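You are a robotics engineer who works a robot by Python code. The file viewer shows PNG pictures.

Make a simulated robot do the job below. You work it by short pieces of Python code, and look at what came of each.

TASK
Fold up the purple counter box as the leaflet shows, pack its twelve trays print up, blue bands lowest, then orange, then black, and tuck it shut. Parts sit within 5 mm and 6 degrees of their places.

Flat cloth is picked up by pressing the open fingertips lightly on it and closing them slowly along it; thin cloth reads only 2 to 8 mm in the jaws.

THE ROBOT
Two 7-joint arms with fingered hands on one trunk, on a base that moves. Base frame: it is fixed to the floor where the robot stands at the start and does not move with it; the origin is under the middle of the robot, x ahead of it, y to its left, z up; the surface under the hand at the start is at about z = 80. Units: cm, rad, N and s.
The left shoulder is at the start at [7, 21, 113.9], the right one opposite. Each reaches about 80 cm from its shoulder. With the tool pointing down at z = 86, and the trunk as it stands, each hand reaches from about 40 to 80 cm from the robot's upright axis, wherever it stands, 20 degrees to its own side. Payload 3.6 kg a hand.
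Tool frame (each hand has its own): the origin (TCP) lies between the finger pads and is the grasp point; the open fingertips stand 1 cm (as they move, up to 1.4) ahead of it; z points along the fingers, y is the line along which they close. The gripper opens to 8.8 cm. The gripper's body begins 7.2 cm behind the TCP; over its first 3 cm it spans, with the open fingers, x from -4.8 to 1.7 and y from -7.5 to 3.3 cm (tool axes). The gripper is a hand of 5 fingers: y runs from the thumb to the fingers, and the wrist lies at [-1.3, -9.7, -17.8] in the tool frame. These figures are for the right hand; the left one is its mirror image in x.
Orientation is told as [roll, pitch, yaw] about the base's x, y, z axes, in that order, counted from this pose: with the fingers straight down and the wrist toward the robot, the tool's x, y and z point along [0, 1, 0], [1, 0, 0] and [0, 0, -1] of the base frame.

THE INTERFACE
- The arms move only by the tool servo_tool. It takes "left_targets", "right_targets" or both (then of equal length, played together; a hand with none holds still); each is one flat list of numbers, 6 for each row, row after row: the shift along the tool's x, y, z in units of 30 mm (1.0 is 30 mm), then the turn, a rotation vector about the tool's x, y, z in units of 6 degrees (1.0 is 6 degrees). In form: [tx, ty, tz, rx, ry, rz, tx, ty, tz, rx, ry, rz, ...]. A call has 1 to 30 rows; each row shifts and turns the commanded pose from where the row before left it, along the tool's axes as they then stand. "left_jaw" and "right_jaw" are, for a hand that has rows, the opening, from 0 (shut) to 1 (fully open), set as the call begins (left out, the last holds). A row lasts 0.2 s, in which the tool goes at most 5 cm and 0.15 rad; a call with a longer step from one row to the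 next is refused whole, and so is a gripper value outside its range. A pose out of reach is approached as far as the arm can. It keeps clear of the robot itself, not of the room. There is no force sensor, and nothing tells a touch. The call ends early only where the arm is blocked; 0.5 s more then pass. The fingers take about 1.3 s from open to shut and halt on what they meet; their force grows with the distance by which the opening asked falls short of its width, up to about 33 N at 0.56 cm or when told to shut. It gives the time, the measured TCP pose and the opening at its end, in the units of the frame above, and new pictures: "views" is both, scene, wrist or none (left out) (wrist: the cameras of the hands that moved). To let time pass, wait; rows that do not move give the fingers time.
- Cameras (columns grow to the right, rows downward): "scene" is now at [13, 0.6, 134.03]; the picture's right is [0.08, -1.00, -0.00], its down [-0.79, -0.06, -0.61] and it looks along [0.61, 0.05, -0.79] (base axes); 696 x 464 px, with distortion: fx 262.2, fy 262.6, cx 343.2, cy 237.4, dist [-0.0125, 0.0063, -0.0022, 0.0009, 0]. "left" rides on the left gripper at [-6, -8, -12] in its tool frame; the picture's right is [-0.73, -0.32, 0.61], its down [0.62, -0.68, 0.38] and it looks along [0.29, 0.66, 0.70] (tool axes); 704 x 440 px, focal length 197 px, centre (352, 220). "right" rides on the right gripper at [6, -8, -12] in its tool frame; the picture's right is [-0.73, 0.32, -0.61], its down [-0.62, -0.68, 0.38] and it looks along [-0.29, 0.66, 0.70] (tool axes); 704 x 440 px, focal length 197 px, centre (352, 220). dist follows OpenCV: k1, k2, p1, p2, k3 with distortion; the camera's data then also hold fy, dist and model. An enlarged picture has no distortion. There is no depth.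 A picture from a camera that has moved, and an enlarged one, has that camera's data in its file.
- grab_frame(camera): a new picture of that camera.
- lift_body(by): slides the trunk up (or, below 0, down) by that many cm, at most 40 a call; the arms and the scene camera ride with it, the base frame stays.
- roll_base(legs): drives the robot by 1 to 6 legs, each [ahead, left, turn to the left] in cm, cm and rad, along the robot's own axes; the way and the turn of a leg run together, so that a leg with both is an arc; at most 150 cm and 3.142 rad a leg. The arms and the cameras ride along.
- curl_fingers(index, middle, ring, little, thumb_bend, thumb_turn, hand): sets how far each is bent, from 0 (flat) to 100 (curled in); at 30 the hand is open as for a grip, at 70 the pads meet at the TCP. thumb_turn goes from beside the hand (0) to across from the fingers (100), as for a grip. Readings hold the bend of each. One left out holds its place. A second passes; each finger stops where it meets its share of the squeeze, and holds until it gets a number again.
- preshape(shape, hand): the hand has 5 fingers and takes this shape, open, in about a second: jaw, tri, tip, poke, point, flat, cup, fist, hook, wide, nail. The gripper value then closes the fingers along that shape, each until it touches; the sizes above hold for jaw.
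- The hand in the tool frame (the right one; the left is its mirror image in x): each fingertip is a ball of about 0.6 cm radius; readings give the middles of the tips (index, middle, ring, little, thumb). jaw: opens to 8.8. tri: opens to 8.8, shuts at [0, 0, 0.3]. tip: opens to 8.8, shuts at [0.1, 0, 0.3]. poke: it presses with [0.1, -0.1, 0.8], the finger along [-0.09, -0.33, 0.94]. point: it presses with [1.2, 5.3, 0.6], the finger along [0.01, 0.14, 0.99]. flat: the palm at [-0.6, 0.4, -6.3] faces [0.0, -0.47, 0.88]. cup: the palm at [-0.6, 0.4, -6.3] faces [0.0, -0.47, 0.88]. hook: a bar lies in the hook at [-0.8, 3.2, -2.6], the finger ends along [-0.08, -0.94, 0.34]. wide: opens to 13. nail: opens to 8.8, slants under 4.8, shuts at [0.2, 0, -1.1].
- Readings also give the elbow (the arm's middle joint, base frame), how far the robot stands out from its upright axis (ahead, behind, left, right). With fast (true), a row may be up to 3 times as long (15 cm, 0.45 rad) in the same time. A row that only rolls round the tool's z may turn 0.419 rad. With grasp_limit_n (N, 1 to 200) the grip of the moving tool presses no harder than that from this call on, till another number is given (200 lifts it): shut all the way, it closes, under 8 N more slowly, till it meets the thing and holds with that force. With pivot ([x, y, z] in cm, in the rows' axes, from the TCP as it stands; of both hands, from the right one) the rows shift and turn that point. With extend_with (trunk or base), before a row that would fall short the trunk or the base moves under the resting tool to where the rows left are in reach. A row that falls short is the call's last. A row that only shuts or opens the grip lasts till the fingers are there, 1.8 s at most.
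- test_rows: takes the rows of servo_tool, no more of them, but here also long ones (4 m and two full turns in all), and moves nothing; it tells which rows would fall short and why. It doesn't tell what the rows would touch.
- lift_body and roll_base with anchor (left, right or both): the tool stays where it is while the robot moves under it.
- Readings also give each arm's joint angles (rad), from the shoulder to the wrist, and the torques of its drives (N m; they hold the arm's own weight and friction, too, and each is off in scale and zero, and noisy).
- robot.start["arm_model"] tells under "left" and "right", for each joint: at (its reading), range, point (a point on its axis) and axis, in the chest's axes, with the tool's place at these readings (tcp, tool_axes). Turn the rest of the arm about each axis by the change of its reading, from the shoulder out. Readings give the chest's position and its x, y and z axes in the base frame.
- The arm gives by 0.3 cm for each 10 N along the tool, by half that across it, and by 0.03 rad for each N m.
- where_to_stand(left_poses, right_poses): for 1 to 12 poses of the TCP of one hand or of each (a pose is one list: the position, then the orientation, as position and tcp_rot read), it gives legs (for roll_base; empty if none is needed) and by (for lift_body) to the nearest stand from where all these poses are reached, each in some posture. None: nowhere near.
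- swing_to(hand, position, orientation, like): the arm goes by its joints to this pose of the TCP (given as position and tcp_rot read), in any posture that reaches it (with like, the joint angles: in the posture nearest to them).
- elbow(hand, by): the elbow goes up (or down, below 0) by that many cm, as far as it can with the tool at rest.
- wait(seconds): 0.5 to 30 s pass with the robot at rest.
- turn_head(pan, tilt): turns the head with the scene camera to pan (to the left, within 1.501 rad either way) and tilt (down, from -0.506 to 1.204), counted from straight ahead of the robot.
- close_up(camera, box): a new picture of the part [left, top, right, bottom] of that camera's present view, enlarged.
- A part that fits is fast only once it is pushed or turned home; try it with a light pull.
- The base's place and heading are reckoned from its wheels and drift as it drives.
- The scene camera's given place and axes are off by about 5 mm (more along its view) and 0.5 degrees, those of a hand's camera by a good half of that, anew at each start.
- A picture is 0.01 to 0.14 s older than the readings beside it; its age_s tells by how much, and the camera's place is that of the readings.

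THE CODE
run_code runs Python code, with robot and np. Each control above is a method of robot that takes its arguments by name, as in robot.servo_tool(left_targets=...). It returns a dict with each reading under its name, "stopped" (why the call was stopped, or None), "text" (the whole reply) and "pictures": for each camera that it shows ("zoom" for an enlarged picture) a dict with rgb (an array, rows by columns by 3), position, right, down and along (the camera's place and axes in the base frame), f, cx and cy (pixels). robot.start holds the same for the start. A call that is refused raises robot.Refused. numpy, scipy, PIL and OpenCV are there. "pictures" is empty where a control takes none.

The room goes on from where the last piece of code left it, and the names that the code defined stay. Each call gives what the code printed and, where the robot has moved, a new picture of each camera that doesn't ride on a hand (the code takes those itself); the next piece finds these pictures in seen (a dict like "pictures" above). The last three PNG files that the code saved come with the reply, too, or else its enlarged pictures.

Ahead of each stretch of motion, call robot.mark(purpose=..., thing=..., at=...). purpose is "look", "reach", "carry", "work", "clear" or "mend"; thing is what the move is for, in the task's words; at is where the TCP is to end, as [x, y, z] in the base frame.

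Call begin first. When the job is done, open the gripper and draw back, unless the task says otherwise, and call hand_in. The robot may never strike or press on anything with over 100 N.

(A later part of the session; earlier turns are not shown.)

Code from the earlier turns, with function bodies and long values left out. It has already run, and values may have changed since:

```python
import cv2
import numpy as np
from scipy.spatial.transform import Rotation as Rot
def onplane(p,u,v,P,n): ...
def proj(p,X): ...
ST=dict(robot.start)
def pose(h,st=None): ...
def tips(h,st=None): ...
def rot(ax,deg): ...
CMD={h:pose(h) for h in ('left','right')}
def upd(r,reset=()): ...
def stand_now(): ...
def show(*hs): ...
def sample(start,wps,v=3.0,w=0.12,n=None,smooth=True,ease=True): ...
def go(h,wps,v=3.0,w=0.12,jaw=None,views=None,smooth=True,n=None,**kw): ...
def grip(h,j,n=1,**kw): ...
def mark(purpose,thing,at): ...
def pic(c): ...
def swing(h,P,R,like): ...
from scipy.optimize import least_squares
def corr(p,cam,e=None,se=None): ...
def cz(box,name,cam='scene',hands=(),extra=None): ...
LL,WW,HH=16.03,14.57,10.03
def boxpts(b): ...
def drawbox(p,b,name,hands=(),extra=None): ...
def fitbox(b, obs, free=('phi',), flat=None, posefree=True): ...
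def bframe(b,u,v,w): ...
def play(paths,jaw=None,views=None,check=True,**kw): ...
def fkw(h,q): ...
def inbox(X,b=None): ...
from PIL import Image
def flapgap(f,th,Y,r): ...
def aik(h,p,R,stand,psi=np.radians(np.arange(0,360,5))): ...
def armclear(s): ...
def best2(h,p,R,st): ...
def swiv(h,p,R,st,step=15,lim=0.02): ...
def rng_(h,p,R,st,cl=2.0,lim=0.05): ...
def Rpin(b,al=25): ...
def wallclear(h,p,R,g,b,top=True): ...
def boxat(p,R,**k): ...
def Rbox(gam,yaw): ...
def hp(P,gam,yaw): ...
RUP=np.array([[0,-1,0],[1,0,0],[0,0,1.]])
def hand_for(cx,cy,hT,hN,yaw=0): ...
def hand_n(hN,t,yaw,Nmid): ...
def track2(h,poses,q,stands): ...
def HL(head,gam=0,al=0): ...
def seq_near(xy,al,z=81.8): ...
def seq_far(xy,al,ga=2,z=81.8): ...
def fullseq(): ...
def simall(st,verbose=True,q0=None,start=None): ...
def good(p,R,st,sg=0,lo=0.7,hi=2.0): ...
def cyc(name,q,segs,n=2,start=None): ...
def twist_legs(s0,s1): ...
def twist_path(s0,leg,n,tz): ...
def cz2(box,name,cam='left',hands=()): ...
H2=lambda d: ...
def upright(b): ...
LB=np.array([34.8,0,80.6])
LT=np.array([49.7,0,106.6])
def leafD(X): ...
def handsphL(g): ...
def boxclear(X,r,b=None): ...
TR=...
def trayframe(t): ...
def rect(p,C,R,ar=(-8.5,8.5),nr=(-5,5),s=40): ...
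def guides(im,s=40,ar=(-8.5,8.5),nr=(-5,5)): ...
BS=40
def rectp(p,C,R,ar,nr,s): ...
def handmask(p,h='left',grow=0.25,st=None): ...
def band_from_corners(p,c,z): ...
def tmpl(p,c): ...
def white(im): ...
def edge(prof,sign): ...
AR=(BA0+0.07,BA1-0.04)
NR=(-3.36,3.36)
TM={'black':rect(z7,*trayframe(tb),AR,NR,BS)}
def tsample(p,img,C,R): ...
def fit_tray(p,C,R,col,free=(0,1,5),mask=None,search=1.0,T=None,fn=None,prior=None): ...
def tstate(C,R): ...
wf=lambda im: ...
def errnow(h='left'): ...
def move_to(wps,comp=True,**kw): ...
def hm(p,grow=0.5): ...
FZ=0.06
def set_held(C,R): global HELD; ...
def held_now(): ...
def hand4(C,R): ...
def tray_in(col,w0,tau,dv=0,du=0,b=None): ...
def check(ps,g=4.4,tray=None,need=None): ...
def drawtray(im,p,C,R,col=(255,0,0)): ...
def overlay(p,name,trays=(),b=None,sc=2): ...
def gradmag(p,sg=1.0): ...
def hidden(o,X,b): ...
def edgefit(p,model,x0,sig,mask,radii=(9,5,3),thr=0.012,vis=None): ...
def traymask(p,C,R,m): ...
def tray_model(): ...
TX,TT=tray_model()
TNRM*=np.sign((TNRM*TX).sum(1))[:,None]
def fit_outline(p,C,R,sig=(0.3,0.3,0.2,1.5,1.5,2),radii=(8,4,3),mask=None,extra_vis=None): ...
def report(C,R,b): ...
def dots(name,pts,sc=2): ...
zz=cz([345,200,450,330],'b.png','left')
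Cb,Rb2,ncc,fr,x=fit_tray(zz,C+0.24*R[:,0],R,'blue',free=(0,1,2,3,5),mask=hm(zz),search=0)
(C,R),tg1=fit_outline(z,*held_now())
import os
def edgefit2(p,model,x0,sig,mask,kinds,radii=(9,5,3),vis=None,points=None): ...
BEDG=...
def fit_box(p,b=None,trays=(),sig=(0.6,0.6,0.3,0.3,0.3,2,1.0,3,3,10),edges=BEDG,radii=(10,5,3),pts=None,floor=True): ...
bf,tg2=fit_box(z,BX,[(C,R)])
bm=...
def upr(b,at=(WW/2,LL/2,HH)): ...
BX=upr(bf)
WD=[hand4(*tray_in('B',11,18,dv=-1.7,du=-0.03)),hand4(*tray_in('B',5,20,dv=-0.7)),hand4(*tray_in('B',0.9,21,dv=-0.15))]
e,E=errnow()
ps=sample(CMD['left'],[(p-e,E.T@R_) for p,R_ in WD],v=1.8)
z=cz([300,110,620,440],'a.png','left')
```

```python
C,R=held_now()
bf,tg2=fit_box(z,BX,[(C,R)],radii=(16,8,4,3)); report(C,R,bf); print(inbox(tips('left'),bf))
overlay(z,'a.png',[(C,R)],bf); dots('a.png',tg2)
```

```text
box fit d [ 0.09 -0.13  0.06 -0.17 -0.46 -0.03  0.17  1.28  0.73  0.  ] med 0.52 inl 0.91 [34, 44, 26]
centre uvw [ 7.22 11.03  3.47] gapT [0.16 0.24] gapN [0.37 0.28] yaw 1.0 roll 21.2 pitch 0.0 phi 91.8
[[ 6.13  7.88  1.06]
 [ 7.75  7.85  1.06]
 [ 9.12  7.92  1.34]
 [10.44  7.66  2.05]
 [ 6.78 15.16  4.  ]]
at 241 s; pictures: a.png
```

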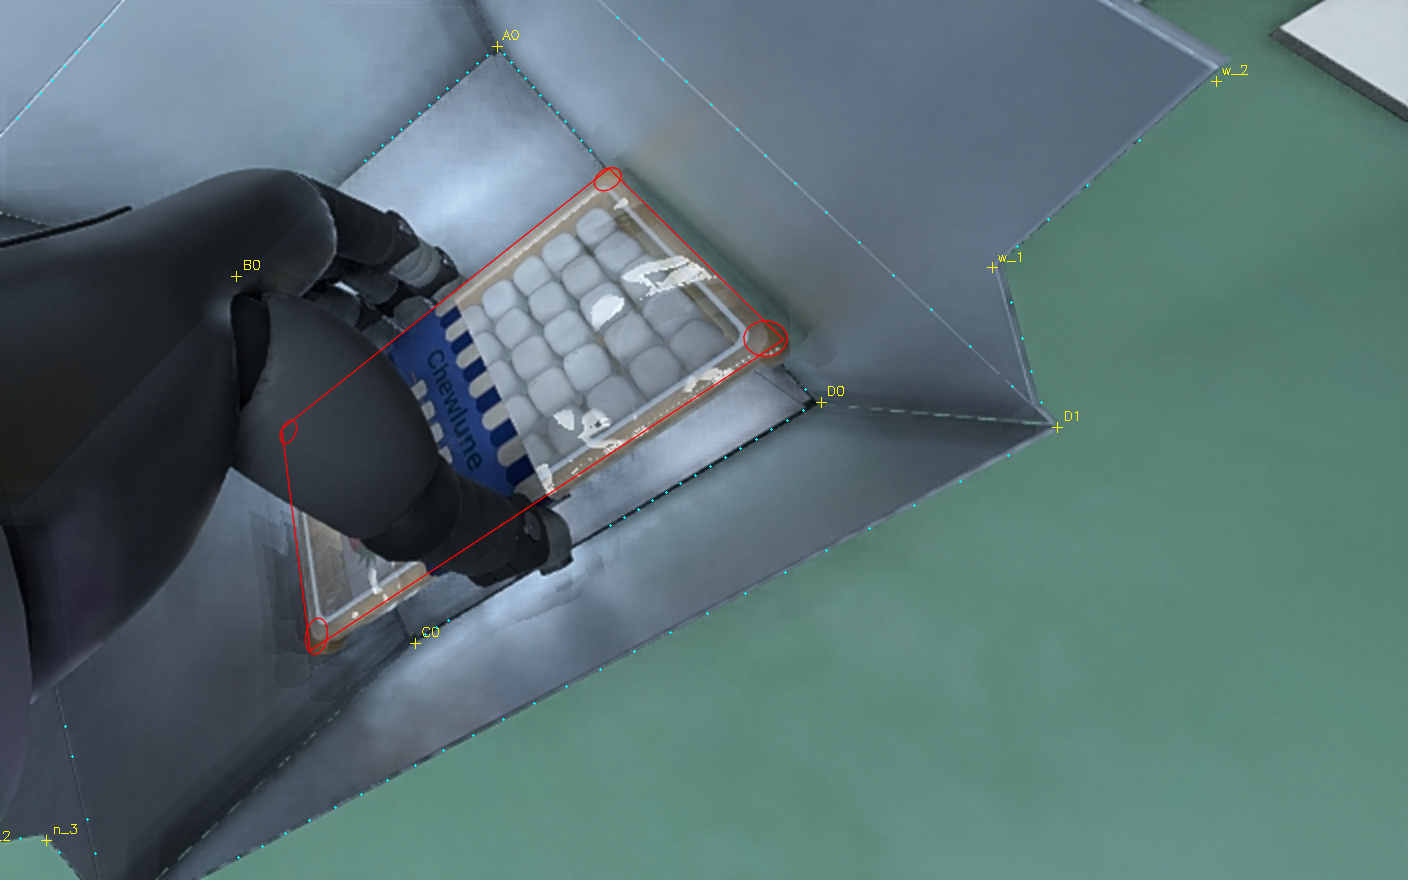

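```python
BX=upr(bf,at=(WW/2,LL/2,5))
P_,R_=CMD['left']; P1=P_+[0,0.08,-0.55]
mark('carry','blue tray',P1)
go('left',[(P1,R_)],n=1)
print(inbox(tips('left')))
grip('left',0.84); show('left'); print(inbox(tips('left')),ST['time'])
z=cz([300,110,620,440],'a.png','left'); overlay(z,'a.png',[tray_in('B',FZ,0)],BX)
```

```text
[[ 6.36  7.99  0.48]
 [ 7.98  7.96  0.47]
 [ 9.34  7.91  0.56]
 [10.63  7.68  1.6 ]
 [ 7.03 15.29  3.35]]
left p [57.37 15.73 82.7 ] z [-0.36 -0.09 -0.93] y [ 0.93 -0.04 -0.36] err [-0.09 -0.24 -0.07] 0.3deg gap 7.25 q [ 1.57  2.23 -2.37  1.79  1.15 -0.53  0.86]
[[ 6.31  7.62  0.36]
 [ 7.99  7.62  0.18]
 [ 9.29  7.57  0.5 ]
 [10.69  7.32  1.56]
 [ 7.02 15.43  3.51]] 242.1
at 242 s; pictures: scene, a.png
```

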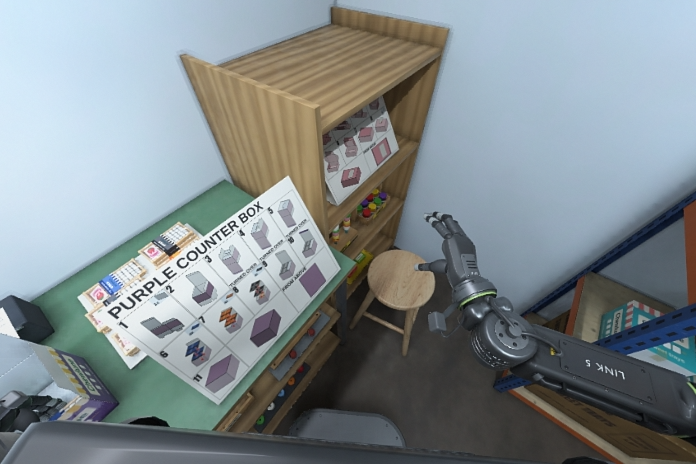

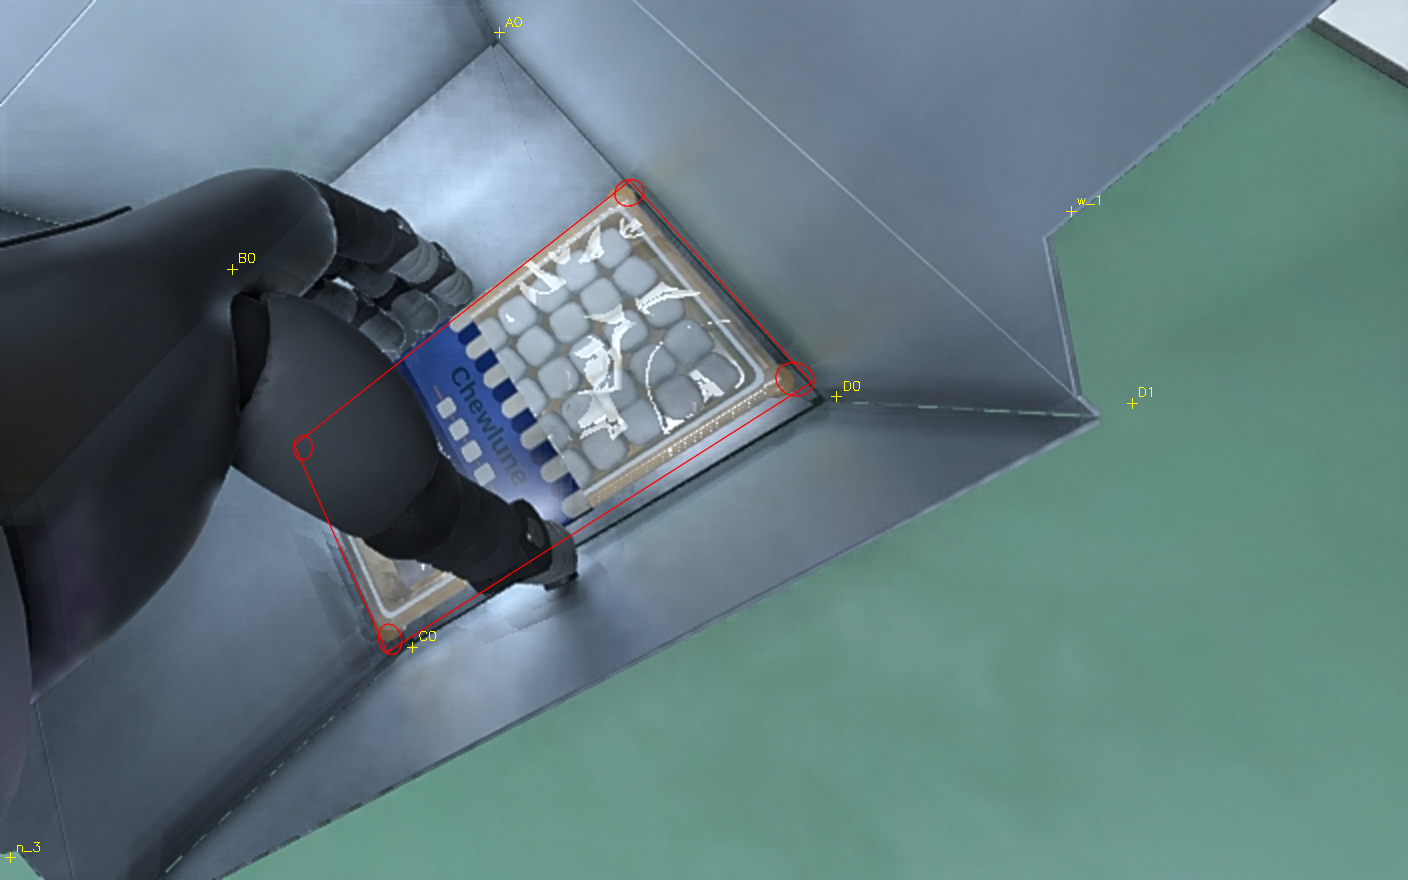

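```python
T1=tray_in('B',FZ-0.3,0,dv=-0.2)
b0=dict(BX,p=BX['p']+[0,0,-0.3])
bf,tg2=fit_box(z,b0,[T1],radii=(20,10,5,3))
T1=tray_in('B',FZ,0,dv=-0.2,b=bf)
(C,R),tg1=fit_outline(z,*T1,sig=(0.4,0.4,0.05,0.3,0.3,2),radii=(10,5,3)); report(C,R,bf)
zz=cz([390,230,470,310],'b.png','left'); os.remove('b.png'); Cb,Rb2,ncc,fr,x=fit_tray(zz,T1[0]+0.24*T1[1][:,0],T1[1],'blue',mask=hm(zz),search=0.5); print('band',x.round(2),ncc,fr); report(Cb-0.24*Rb2[:,0],Rb2,bf)
print(bf['p'],inbox(tips('left'),bf))
overlay(z,'a.png',[(C,R)],bf); dots('a.png',np.vstack([tg1,tg2]))
```

```text
box fit d [-0.03  0.22  0.17 -0.14 -0.47  0.08  0.17  0.23  0.    0.  ] med 0.49 inl 0.89 [29, 44, 21]
tray fit d [ 0.06 -0.02 -0.29  0.06 -0.12 -0.74] med 0.27 inl 0.98 n 64
centre uvw [ 7.38 11.79  1.39] gapT [0.28 0.43] gapN [0.24 0.1 ] yaw 0.7 roll 0.1 pitch 0.1 phi 92.0
band [-0.15 -0.02 -1.4 ] 0.8605711 0.15241636
centre uvw [ 7.17 11.8   1.68] gapT [0.04 0.26] gapN [0.49 0.27] yaw 0.0 roll -0.0 pitch 0.0 phi 92.0
[68.51  8.5  80.46] [[ 6.11  7.63  0.49]
 [ 7.78  7.62  0.31]
 [ 9.09  7.57  0.64]
 [10.48  7.31  1.69]
 [ 6.82 15.4   3.7 ]]
at 242 s; pictures: a.png
```

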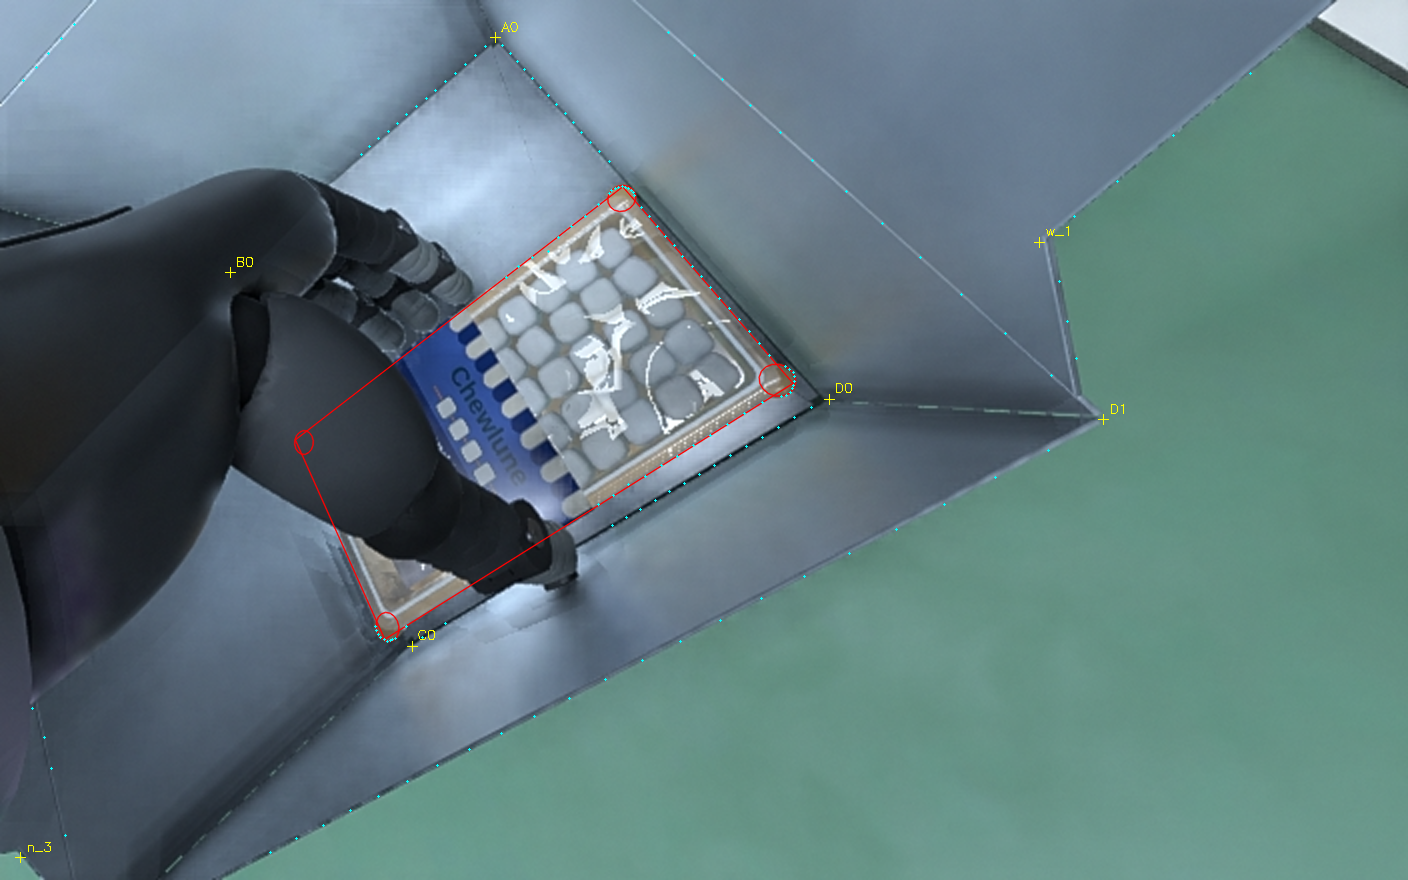

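```python
BX=upr(bf,at=(WW/2,LL/2,5)); PLACED=[('B',0,C,R)]
zl=cz([262,228,322,288],'a.png','scene')
Ps=[LB+[0,-3.3,0],LT+[0,-3.9,0]]; e2_=(LT-LB)/np.linalg.norm(LT-LB); e1_=np.array([-0.04,-1,0]); e1_=e1_/np.linalg.norm(e1_); nL=np.cross(e1_,e2_)
c_=onplane(zl,348,230,Ps[0],nL); print(c_)
im=rect(zl,c_,np.stack([-e1_,-e2_,nL],1),(-9,9),(-5,5),78); Image.fromarray(im).save('a.png')
```

```text
[ 39.93 -35.26  91.78]
at 242 s; pictures: a.png
```

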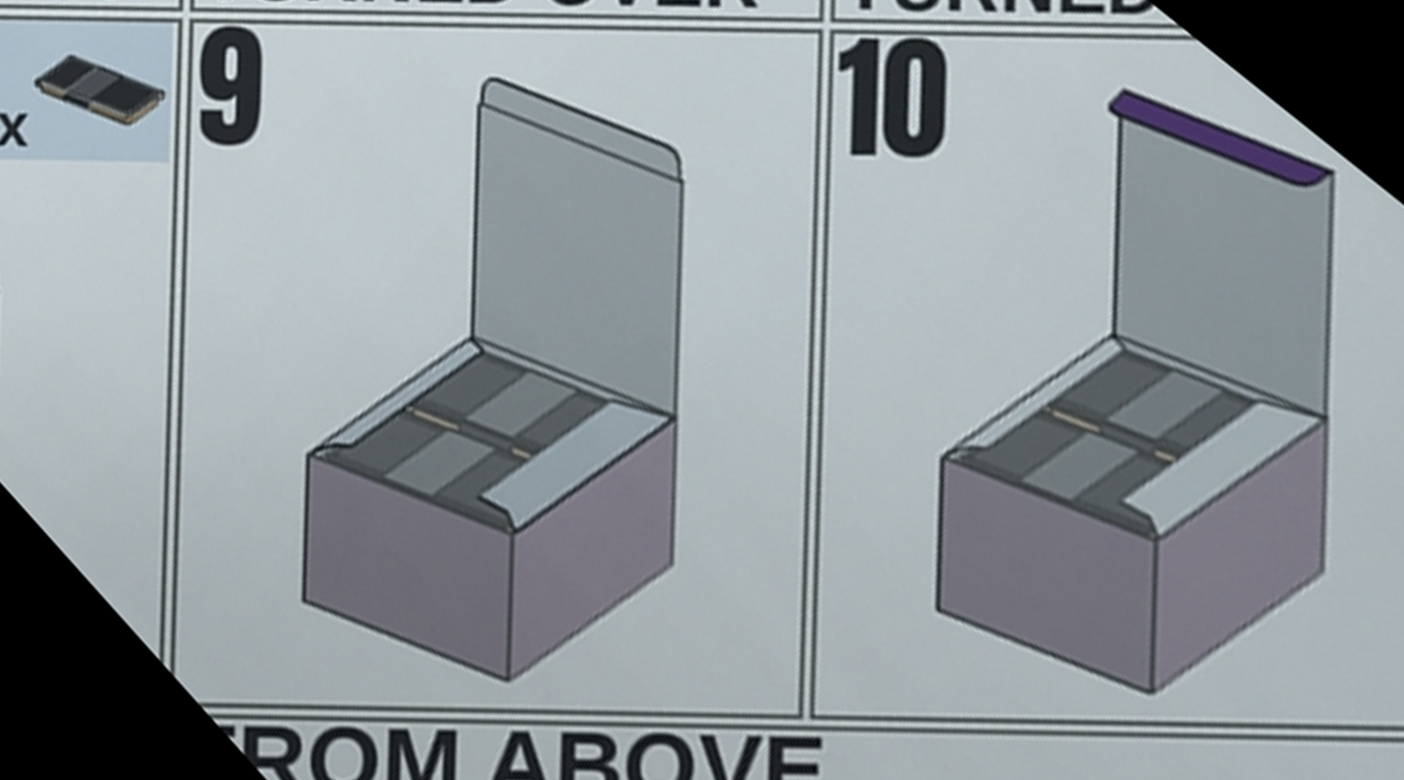

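```python
s=50; src=np.float32([(473,338),(676,417),(513,533),(309,455)]); dst=np.float32([(0,0),(WW,0),(WW,LL),(0,LL)])*s+40
M=cv2.getPerspectiveTransform(src,dst); w_=cv2.warpPerspective(im,M,(int(WW*s+80),int(LL*s+80)),flags=cv2.INTER_CUBIC)
w_=np.clip((w_.astype(float)-50)*2.2,0,255).astype(np.uint8)
for k in range(17): cv2.line(w_,(0,40+k*s),(30,40+k*s),(255,0,0),1); cv2.putText(w_,str(k),(2,38+k*s),0,0.4,(255,0,0),1)
for k in range(15): cv2.line(w_,(40+k*s,0),(40+k*s,25),(255,0,0),1)
Image.fromarray(w_).save('a.png')
d=cv2.perspectiveTransform(np.float32([[(490,435),(490-0.45,435+14.8)]]),M)[0]; print((d[1]-d[0])/s)
```

```text
[0.94 1.34]
at 242 s; pictures: a.png
```

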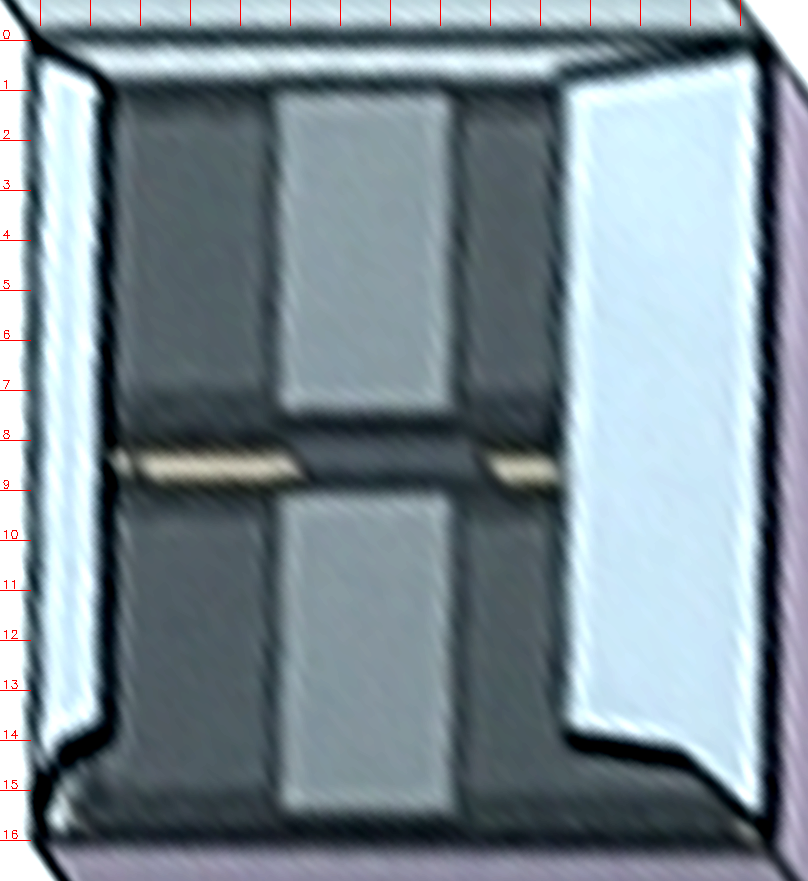

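```python
TR['blueNR']=[60.0,-21.6,83.9,-3.0]
P_,R_=CMD['left']
WO=[(P_+[0.5,0,2.5],R_),(np.array([59.2,15.7,92]),HL(-2,19,5)),(np.array([64,15.2,98.5]),HL(-8,14,4)),(np.array([70.5,13.5,100]),HL(-15,10,3)),(np.array([70,4,100]),HL(-30,10,2))]
ps=sample(CMD['left'],WO,v=3,w=0.12); o=check(ps,4.3); qa=o[-1]['q']
Sp,Nm=handsphL(4.3); l=BX['l']
for p,R in ps:
    Y=inbox(p+Sp[:,:3]@R.T)
    while flapgap('l',l,Y,Sp[:,3])[0]<0 and l>-80: l-=0.5
    g_=flapgap('l',l,Y,Sp[:,3]); print(p.round(1),l,Nm[g_[1]],round(g_[2],1))
Rn=HL(177,2,-6); Pn=np.array([60.0,-21.6,90.5]); S=stand_now()
s_=aik('left',Pn,Rn,S,np.radians(np.arange(0,360,3))); c=armclear(s_)
for i in np.where((s_['m']>0.05)&(s_['q'][:,5]>0)&(s_['q'][:,2]<0))[0]:
    o2=track2('left',sample((Pn,Rn),[(Pn-[0,0,8.8],Rn)],n=5),s_['q'][i],S); print(s_['q'][i].round(2),'m %.2f c %.1f'%(s_['m'][i],c[i]),'low: m %.2f c %.1f'%(o2[-1]['m'],o2[-1]['c']))
```

```text
rows 13 {'N': (1.7, 'palm', 0), 'Fw': (0.4, 'th', 0), 'n': (1.6, 'palm', 0), 'l': (-1.1, 'palm', 6)} arm: m 0.20 clr 18.2 err 0.0 [ 1.38  2.04 -1.68  1.77  1.49 -0.82  0.31] [ 43.  26. 127.]
[57.8 16.  84.3] 1.2548518509572033 idxP+ 6.1
[58.3 15.9 87.2] 1.2548518509572033 lit+ 4.5
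[58.7 15.8 90. ] 1.2548518509572033 lit+ 4.0
[59.5 15.7 92.8] 1.2548518509572033 lit+ 3.2
[60.8 15.5 95.3] 1.2548518509572033 lit+ 1.7
[62.6 15.4 97.6] -5.245148149042796 lit+ 0.8
[65.1 15.  98.9] -17.745148149042798 lit+ 0.9
[67.9 14.6 99.5] -28.745148149042798 ring 0.6
[ 70.5  13.6 100. ] -40.2451481490428 ring 0.7
[ 70.5  11.  100. ] -40.7451481490428 ring 0.7
[ 70.3   8.2 100. ] -40.7451481490428 ring 0.7
[ 70.1   5.3 100. ] -40.7451481490428 lit 0.9
[ 70.   4. 100.] -40.7451481490428 lit 0.9
[ 1.51  1.03 -2.11  1.13 -0.74  1.34  0.76] m 0.07 c 9.9 low: m 0.13 c 4.5
[ 1.55  1.02 -2.19  1.13 -0.69  1.33  0.74] m 0.09 c 10.2 low: m 0.14 c 4.7
[ 1.6   1.   -2.27  1.13 -0.64  1.31  0.72] m 0.11 c 10.4 low: m 0.15 c 4.9
[ 1.63  0.98 -2.35  1.13 -0.59  1.29  0.69] m 0.12 c 10.5 low: m 0.16 c 5.0
[ 1.67  0.96 -2.42  1.13 -0.54  1.28  0.67] m 0.14 c 10.7 low: m 0.17 c 5.1
[ 1.7   0.94 -2.49  1.13 -0.49  1.26  0.64] m 0.08 c 10.8 low: m 0.16 c 5.3
at 242 s; pictures: none, as the robot has not moved
```

```python
def swingsim(q0,q1,g=4.5,tray=None,b=None,verbose=True):
    Sp,Nm=handsphL(g); res={}; Ps=[]
    for t in np.linspace(0,1,25):
        p,R,W=fkw('left',q0+(np.array(q1)-q0)*t); X=p+Sp[:,:3]@R.T; r=Sp[:,3]; c=boxclear(X,r,b); d=leafD(X)-r; c['leaf']=(d.min(),d.argmin()); d=X[:,2]-r-83.9; c['stacks']=(d.min(),d.argmin())
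        c['arm']=(armclear(dict(E=W[3][None],W=W[5],S=W[1]))[0],0); Ps.append(p)
        for k,(v,i) in c.items():
            if k not in res or v<res[k][0]: res[k]=(round(float(v),1),Nm[i],round(t,2))
        if verbose and round(t*24)%4==0: print(round(t,2),p.round(1),R[:,2].round(2),R[:,1].round(2))
    print({k:v for k,v in res.items() if v[0]<8}); return res
qb=np.array([1.55,1.02,-2.19,1.13,-0.69,1.33,0.74]); BX['l']=-41
swingsim(qa,qb);
for ze,ye in ((100,4),(101,0)):
  for hd,ga in ((-30,10),(0,20),(-15,25)):
    WO2=WO[:-1]+[(np.array([70,ye,ze]),HL(hd,ga,2))]; o=track2('left',sample(CMD['left'],WO2,v=3,w=0.12),ST['left_joint angles'],S); print(ye,ze,hd,ga,o[-1]['q'].round(2)); swingsim(o[-1]['q'],qb,verbose=False)
```

```text
0.0 [ 70.   4. 100.] [-0.17  0.06 -0.98] [ 0.85 -0.49 -0.17]
0.17 [ 77.8  -2.6 100.1] [ 0.23  0.02 -0.97] [ 0.73 -0.66  0.16]
0.33 [ 80.2 -12.1 101.3] [ 0.49 -0.16 -0.86] [ 0.37 -0.85  0.37]
0.5 [ 76.6 -21.6 101. ] [ 0.52 -0.41 -0.75] [-0.14 -0.91  0.4 ]
0.67 [ 69.  -27.3  98.1] [ 0.33 -0.56 -0.76] [-0.62 -0.73  0.28]
0.83 [ 62.  -26.8  93.4] [ 0.09 -0.46 -0.88] [-0.92 -0.37  0.1 ]
1.0 [ 59.8 -21.5  90.4] [ 0.02 -0.1  -0.99] [-1.    0.05 -0.03]
{'w': (6.0, 'th', np.float64(0.0)), 'l': (3.3, 'lit', np.float64(0.0)), 'stacks': (5.5, 'idx', np.float64(1.0))}
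4 100 -30 10 [ 1.38  2.04 -1.68  1.77  1.49 -0.82  0.31]
{'w': (6.0, 'th', np.float64(0.0)), 'l': (3.3, 'lit', np.float64(0.0)), 'stacks': (5.5, 'idx', np.float64(1.0))}
4 100 0 20 [ 1.28  1.94 -1.57  1.72  1.42 -1.07  0.91]
{'w': (7.5, 'ring', np.float64(0.0)), 'l': (1.0, 'lit', np.float64(0.0)), 'stacks': (5.5, 'idx', np.float64(1.0))}
4 100 -15 25 [ 1.3   1.89 -1.57  1.6   1.57 -1.11  0.53]
{'w': (7.0, 'th', np.float64(0.04)), 'l': (1.7, 'lit', np.float64(0.0)), 'stacks': (5.5, 'idx', np.float64(1.0))}
0 101 -30 10 [ 1.36  1.96 -1.61  1.8   1.43 -0.87  0.44]
{'l': (7.3, 'lit', np.float64(0.0)), 'stacks': (5.5, 'idx', np.float64(1.0))}
0 101 0 20 [ 1.28  1.87 -1.51  1.73  1.38 -1.14  1.  ]
{'l': (4.5, 'lit+', np.float64(0.0)), 'stacks': (5.5, 'idx', np.float64(1.0))}
0 101 -15 25 [ 1.3   1.82 -1.51  1.62  1.53 -1.17  0.62]
{'l': (5.8, 'lit', np.float64(0.0)), 'stacks': (5.5, 'idx', np.float64(1.0))}
at 242 s; pictures: none, as the robot has not moved
```

```python
ps=sample(CMD['left'],WO,v=2.8,w=0.12)
mark('clear','purple counter box',WO[-1][0])
play({'left':ps}); show('left'); print(ST['left_elbow'])
zs=cz2([0,280,160,440],'c.png',cam='scene')
zl_=corr(pic('left'),'left'); drawbox(zl_,BX,'l.png')
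swingsim(np.array(ST['left_joint angles']),qb,verbose=False);
```

```text
left p [ 70.01   3.72 100.2 ] z [-0.17  0.05 -0.98] y [ 0.85 -0.49 -0.17] err [ 0.01 -0.28  0.2 ] 0.2deg gap 7.41 q [ 1.39  2.04 -1.7   1.77  1.48 -0.81  0.32]
[43.19, 25.76, 127.54]
{'w': (6.1, 'th', np.float64(0.0)), 'l': (3.2, 'lit', np.float64(0.0)), 'stacks': (6.0, 'idx', np.float64(1.0))}
at 246 s; pictures: scene, c.png, l.png
```

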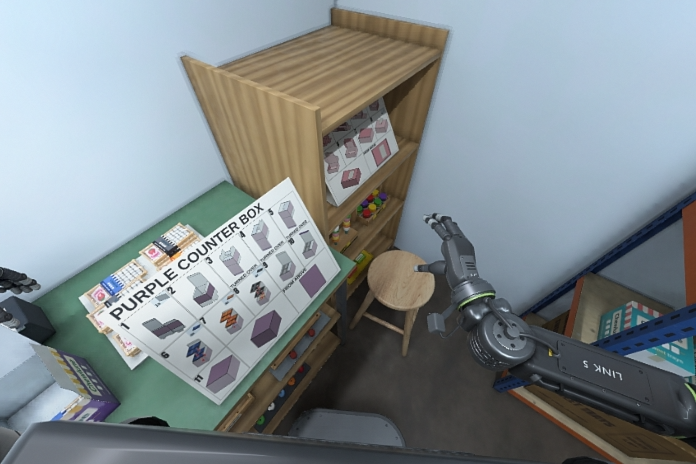

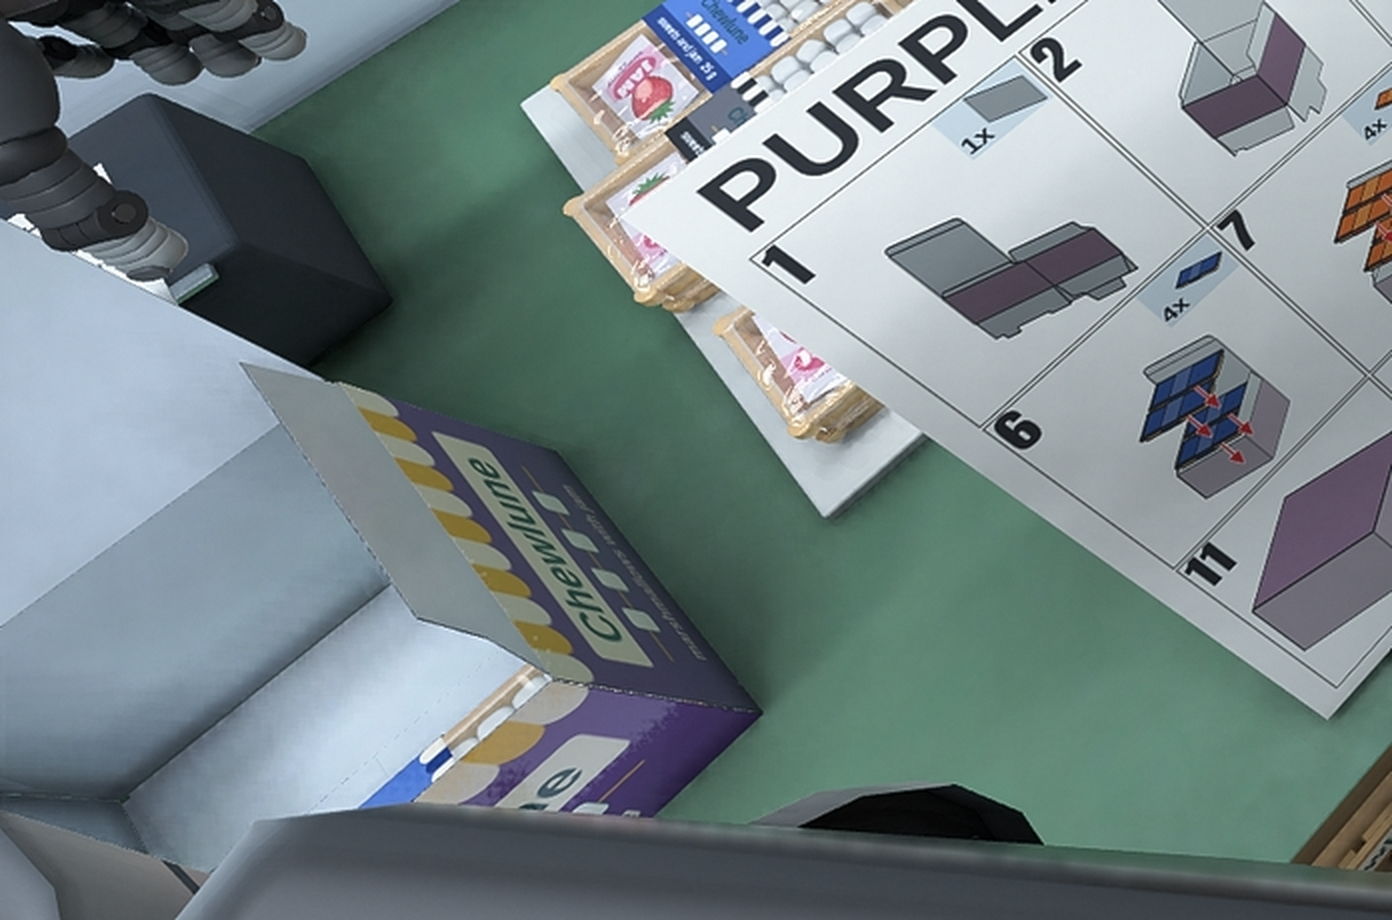

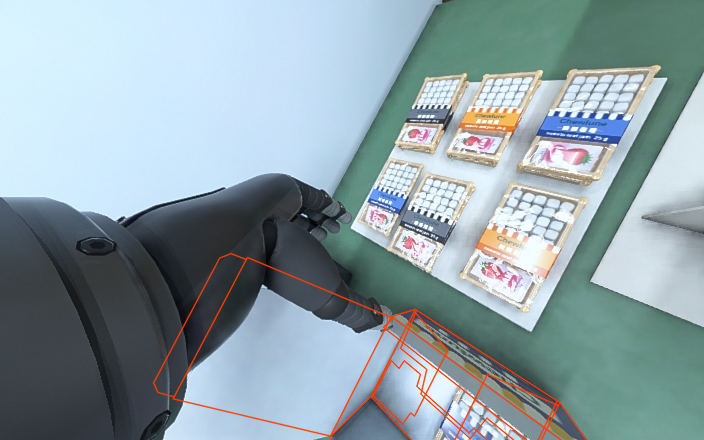

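```python
BOFF=0.22
def zoom_at(X,half,cam='left',name=None):
    full=corr(robot.grab_frame(camera=cam)['pictures'][cam],cam); uv=proj(full,np.atleast_2d(X)); Hh,Ww=np.asarray(full['rgb']).shape[:2]
    lo=np.maximum(uv.min(0)-half,0); hi=np.minimum(uv.max(0)+half,[Ww,Hh])
    return corr(robot.close_up(camera=cam,box=[int(lo[0]),int(lo[1]),int(hi[0]),int(hi[1])])['pictures']['zoom'],cam)
def bandpts(C,R): return C+np.array([[a,n,0] for a in (-1.3,3.2) for n in (-3.8,3.8)])@R.T
def traypts(C,R): return C+np.array([[a,n,0] for a in (-7.3,7.3) for n in (-3.9,3.9)])@R.T
def locate(k,col,free=(0,1,5),search=0.75,upd_=True):
    C,R=trayframe(TR[k]); zz=zoom_at(bandpts(C,R),6); C2,R2,ncc,fr,x=fit_tray(zz,C+BOFF*R[:,0],R,col,free=free,mask=hm(zz),search=search); t=tstate(C2-BOFF*R2[:,0],R2)
    print(k,t,'ncc %.2f seen %.2f'%(ncc,fr))
    if upd_ and ncc>0.8: TR[k]=t
    return zz,C2,R2
TR['blueFL'][2]=82.3
for k,col in (('blueNR','blue'),('orMR','orange'),('orNL','orange'),('bkML','black'),('bkFR','black'),('blueFL','blue')):
    if k!='blueFL': TR[k][2]=83.9
    zz,C2,R2=locate(k,col,free=(0,1,2,5))
    if k=='blueNR': nb=rect(zz,C2,R2,AR,NR,BS)
    if k=='orNL': no=rect(zz,C2,R2,AR,NR,BS)
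Image.fromarray(np.hstack([TM['black'],TM['blue'],nb,TM['orange'],no])).save('a.png')
```

```text
blueNR [59.9, -21.79, 83.52, -3.47] ncc 0.98 seen 1.00
orMR [69.59, -22.33, 83.62, -1.49] ncc 0.97 seen 1.00
orNL [60.82, -5.46, 83.69, -3.17] ncc 0.56 seen 1.00
bkML [71.55, -4.65, 83.68, -1.35] ncc 1.00 seen 1.00
bkFR [79.27, -22.93, 83.69, 0.53] ncc 0.99 seen 1.00
blueFL [80.17, -6.73, 82.15, -1.36] ncc 0.97 seen 1.00
at 246 s; pictures: a.png
```

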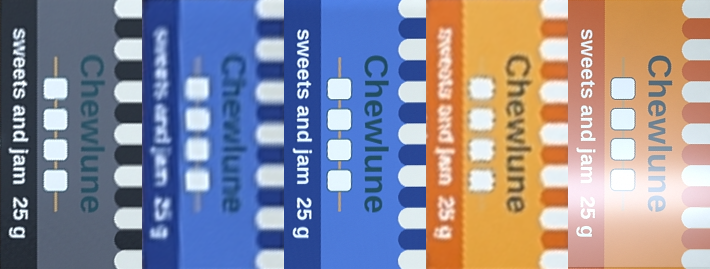

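```python
TM['blue']=nb; TR['orNL']=[60.82,-5.46,83.69,-3.2]
Rn=HL(176.5,2,-6); Pn=np.array([60.0,-21.7,90.3])
mark('reach','blue tray',Pn)
r=swing('left',Pn,Rn,qb); show('left'); print(ST['left_elbow'],ST['time'],ST['chest position'])
zz,C2,R2=locate('blueNR','blue',free=(0,1,2,5)); locate('orMR','orange',free=(0,1,2,5),upd_=False)
z=cz([300,100,600,420],'a.png','left'); overlay(z,'a.png',[trayframe(TR['blueNR']),trayframe(TR['orMR'])])
```

```text
left p [ 60.08 -21.65  90.19] z [ 0.03 -0.1  -0.99] y [-1.    0.06 -0.04] err [ 0.08  0.05 -0.11] 0.3deg gap 7.41 q [ 1.54  1.03 -2.18  1.14 -0.71  1.31  0.73]
[54.31, -0.68, 123.9] 249.1 [2.43, -2.92, 126.06]
blueNR [60.03, -21.26, 84.07, -3.27] ncc 0.98 seen 1.00
orMR [69.7, -21.82, 84.0, -1.11] ncc 0.96 seen 0.88
at 249 s; pictures: scene, a.png
```

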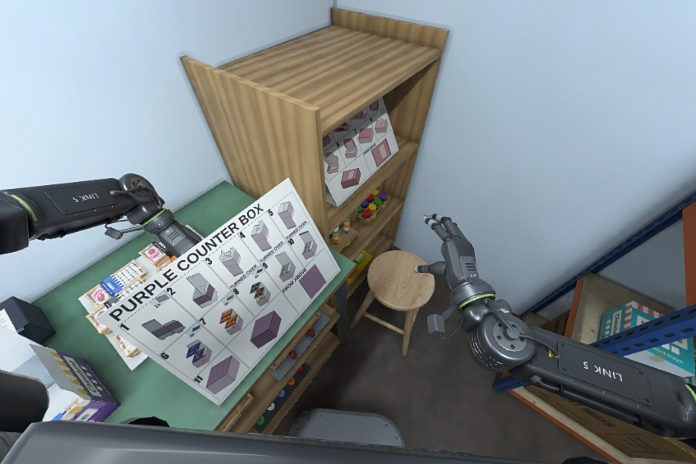

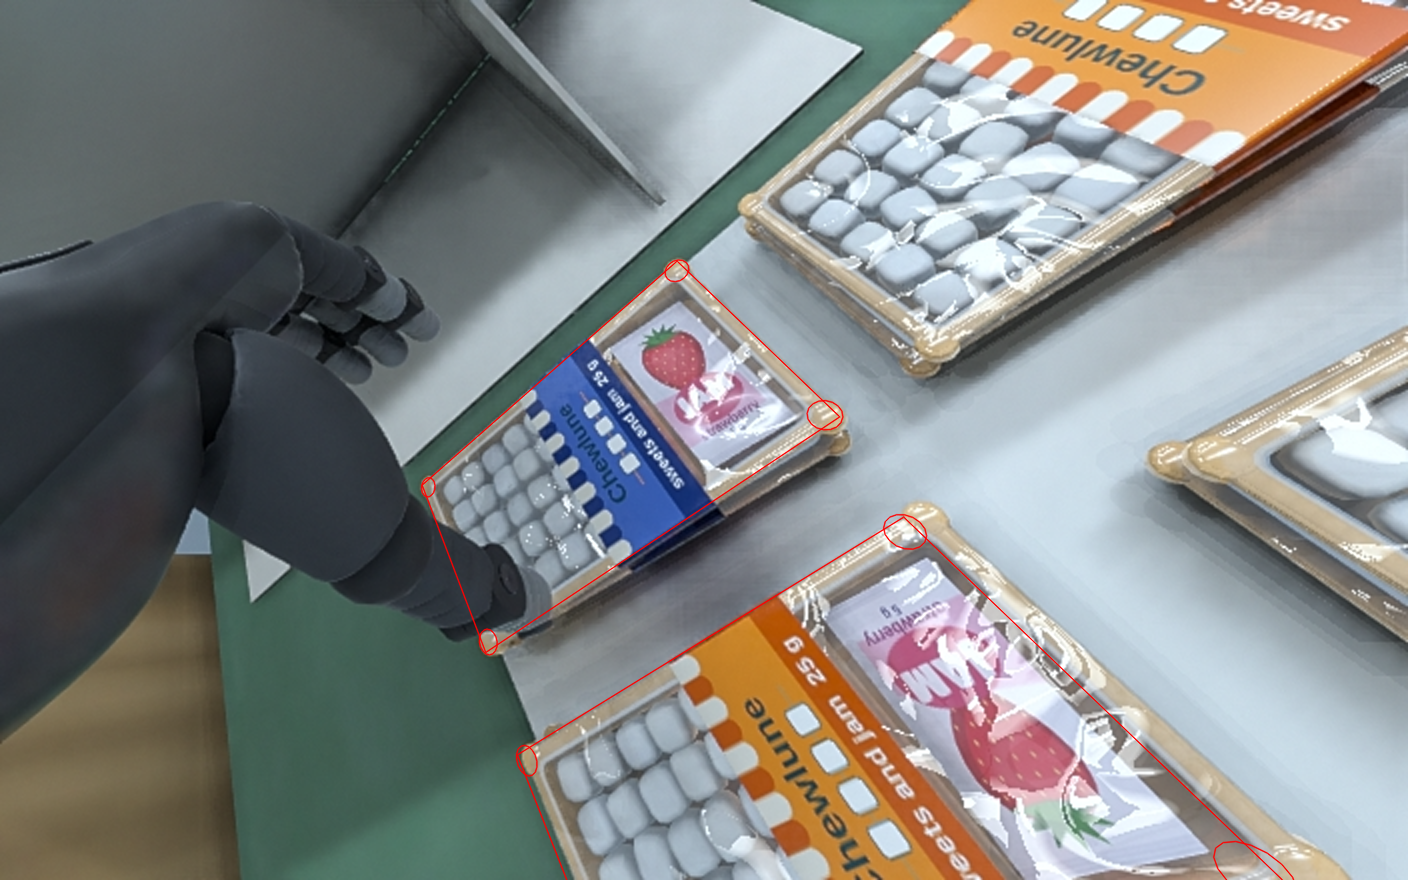

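```python
FT=np.array([[-0.47,3.9,0.36],[0.93,3.8,0.32],[2.27,3.8,0.03],[3.56,3.7,-1.08],[-0.05,-3.92,0.24]])
def grasp_pose(k,far,al,ga,depth,ztop,along=0.3,side=0.0):
    C,R=trayframe(TR[k]); Rg=HL(TR[k][3]+(180 if far else 0)+(-1.5),ga,al); off=FT@Rg.T
    P=C-along*Rg[:,0]*[1,1,0]+side*Rg[:,1]*[1,1,0]; P[2]=ztop-depth-off[[0,1,4],2].mean(); return P,Rg,(ztop-(P+off)[:,2]).round(2)
for al,ga in ((-6,2),(-3,2),(0,2),(-3,0)):
    P,Rg,d=grasp_pose('blueNR',True,al,ga,0.5,83.75); print(al,ga,d); check(sample(CMD['left'],[(P,Rg),(P-[0,0,1.63],Rg)],n=5),4.5)
```

```text
-6 2 [ 0.71  0.52  0.09 -1.15  0.27]
rows 5 {} arm: m 0.10 clr 5.0 err 0.0 [ 1.27  0.87 -2.14  0.85 -0.6   1.28  0.53] [ 53.  -5. 118.]
-3 2 [ 0.68  0.56  0.2  -0.98  0.26]
rows 5 {} arm: m 0.10 clr 4.8 err 0.0 [ 1.27  0.84 -2.16  0.81 -0.62  1.31  0.57] [ 53.  -6. 118.]
0 2 [ 0.65  0.6   0.31 -0.8   0.25]
rows 5 {} arm: m 0.07 clr 4.4 err 0.0 [ 1.27  0.8  -2.17  0.77 -0.63  1.34  0.61] [ 52.  -6. 118.]
-3 0 [ 0.59  0.47  0.11 -1.06  0.44]
rows 5 {} arm: m 0.04 clr 4.2 err 0.0 [ 1.24  0.81 -2.14  0.73 -0.58  1.37  0.54] [ 52.  -6. 117.]
at 249 s; pictures: none, as the robot has not moved
```

```python
def pick(k,col,far,al,ga,ztop,depth=0.53,side=0.0,jaw=0.92,thing=None,zb=0.3):
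    P,Rg,d=grasp_pose(k,far,al,ga,depth,ztop,side=side); e,E=errnow(); e[2]=0
    ps=sample(CMD['left'],[(P+[0,0,2.2]-e,E.T@Rg),(P-e,E.T@Rg)],v=1.9); check(ps,4.6,need={'*':0.5})
    mark('reach',thing or col+' tray',P); play({'left':ps},jaw={'left':jaw})
    p,_=pose('left'); print('off',(p-P).round(2),'depths',(ztop-tips('left')[:,2]).round(2))
    if np.abs(p-P)[2]>0.2 or np.abs(p-P)[:2].max()>0.35: print('NOT CLOSED'); return
    close_on(k,col)
def close_on(k,col):
    grip('left',0.0,grasp_limit_n=8); C,R=trayframe(TR[k]); p,Rh=pose('left'); C=C+Rh[:,1]*((p-C)@Rh[:,1])*[1,1,0]
    z=zoom_at(traypts(C,R),12); zz=zoom_at(bandpts(C,R),6)
    Cb,Rb2,ncc,fr,x=fit_tray(zz,C+BOFF*R[:,0],R,col,mask=hm(zz),search=0.25); print('gap',ST['left_finger_gap'],'band',x.round(2),'%.2f %.2f'%(ncc,fr))
    if ncc>0.7: C,R=Cb-BOFF*Rb2[:,0],Rb2
    set_held(C,R); overlay(z,'a.png',[(C,R)],sc=1)
pick('blueNR','blue',True,-3,1,83.75); show('left')
```

```text
rows 5 {} arm: m 0.07 clr 5.8 err 0.0 [ 1.31  0.86 -2.16  0.85 -0.62  1.34  0.59] [ 53.  -5. 119.]
off [-0.03 -0.17 -0.09] depths [ 0.82  0.69  0.25 -1.38  0.35]
gap 7.47 band [ 0.12 -0.29  0.62] 0.92 0.81
left p [ 60.05 -21.12  83.45] z [ 0.01 -0.06 -1.  ] y [-1.    0.08 -0.01] err [ 0.07 -0.11 -0.09] 0.4deg gap 7.47 q [ 1.31  0.88 -2.14  0.87 -0.64  1.33  0.59]
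at 252 s; pictures: scene, a.png
```

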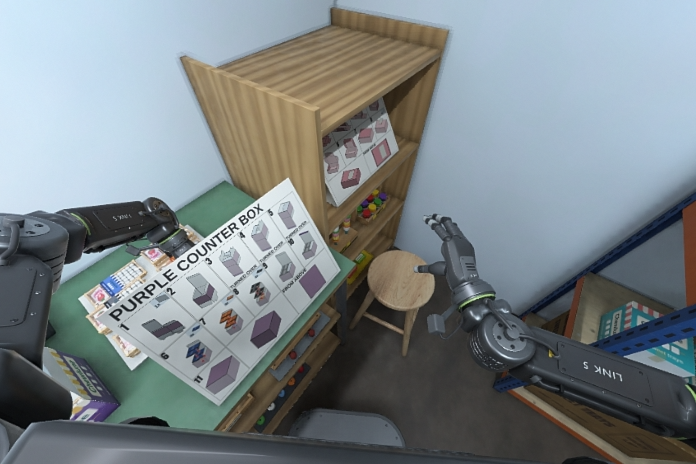

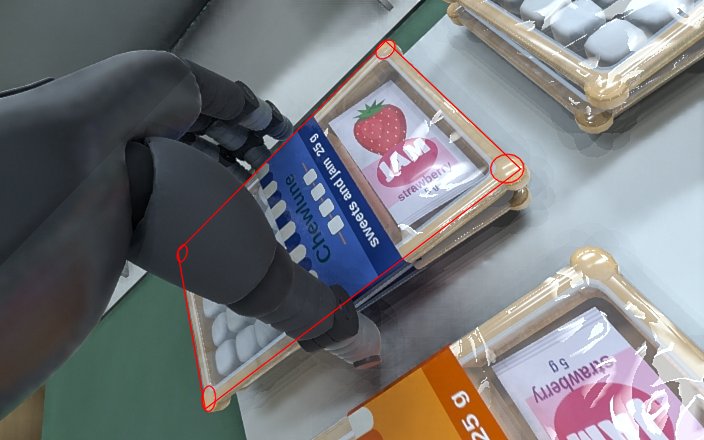

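```python
r=upd(robot.wait(seconds=0.5)); print(ST['left_finger_gap'],ST['left_fingertips'],ST['left_bend'],ST['time'])
C,R=held_now(); z=zoom_at(traypts(C,R),12); overlay(z,'a.png',[(C,R)],sc=2)
```

```text
7.46 [[-0.49, 4.05, 0.46], [1.02, 3.83, 0.44], [2.27, 3.76, 0.06], [3.57, 3.66, -1.08], [-0.1, -4.11, 0.4]] [38.0, 41.0, 42.0, 44.0, 34.0, 98.0] 252.2
at 252 s; pictures: scene, a.png
```

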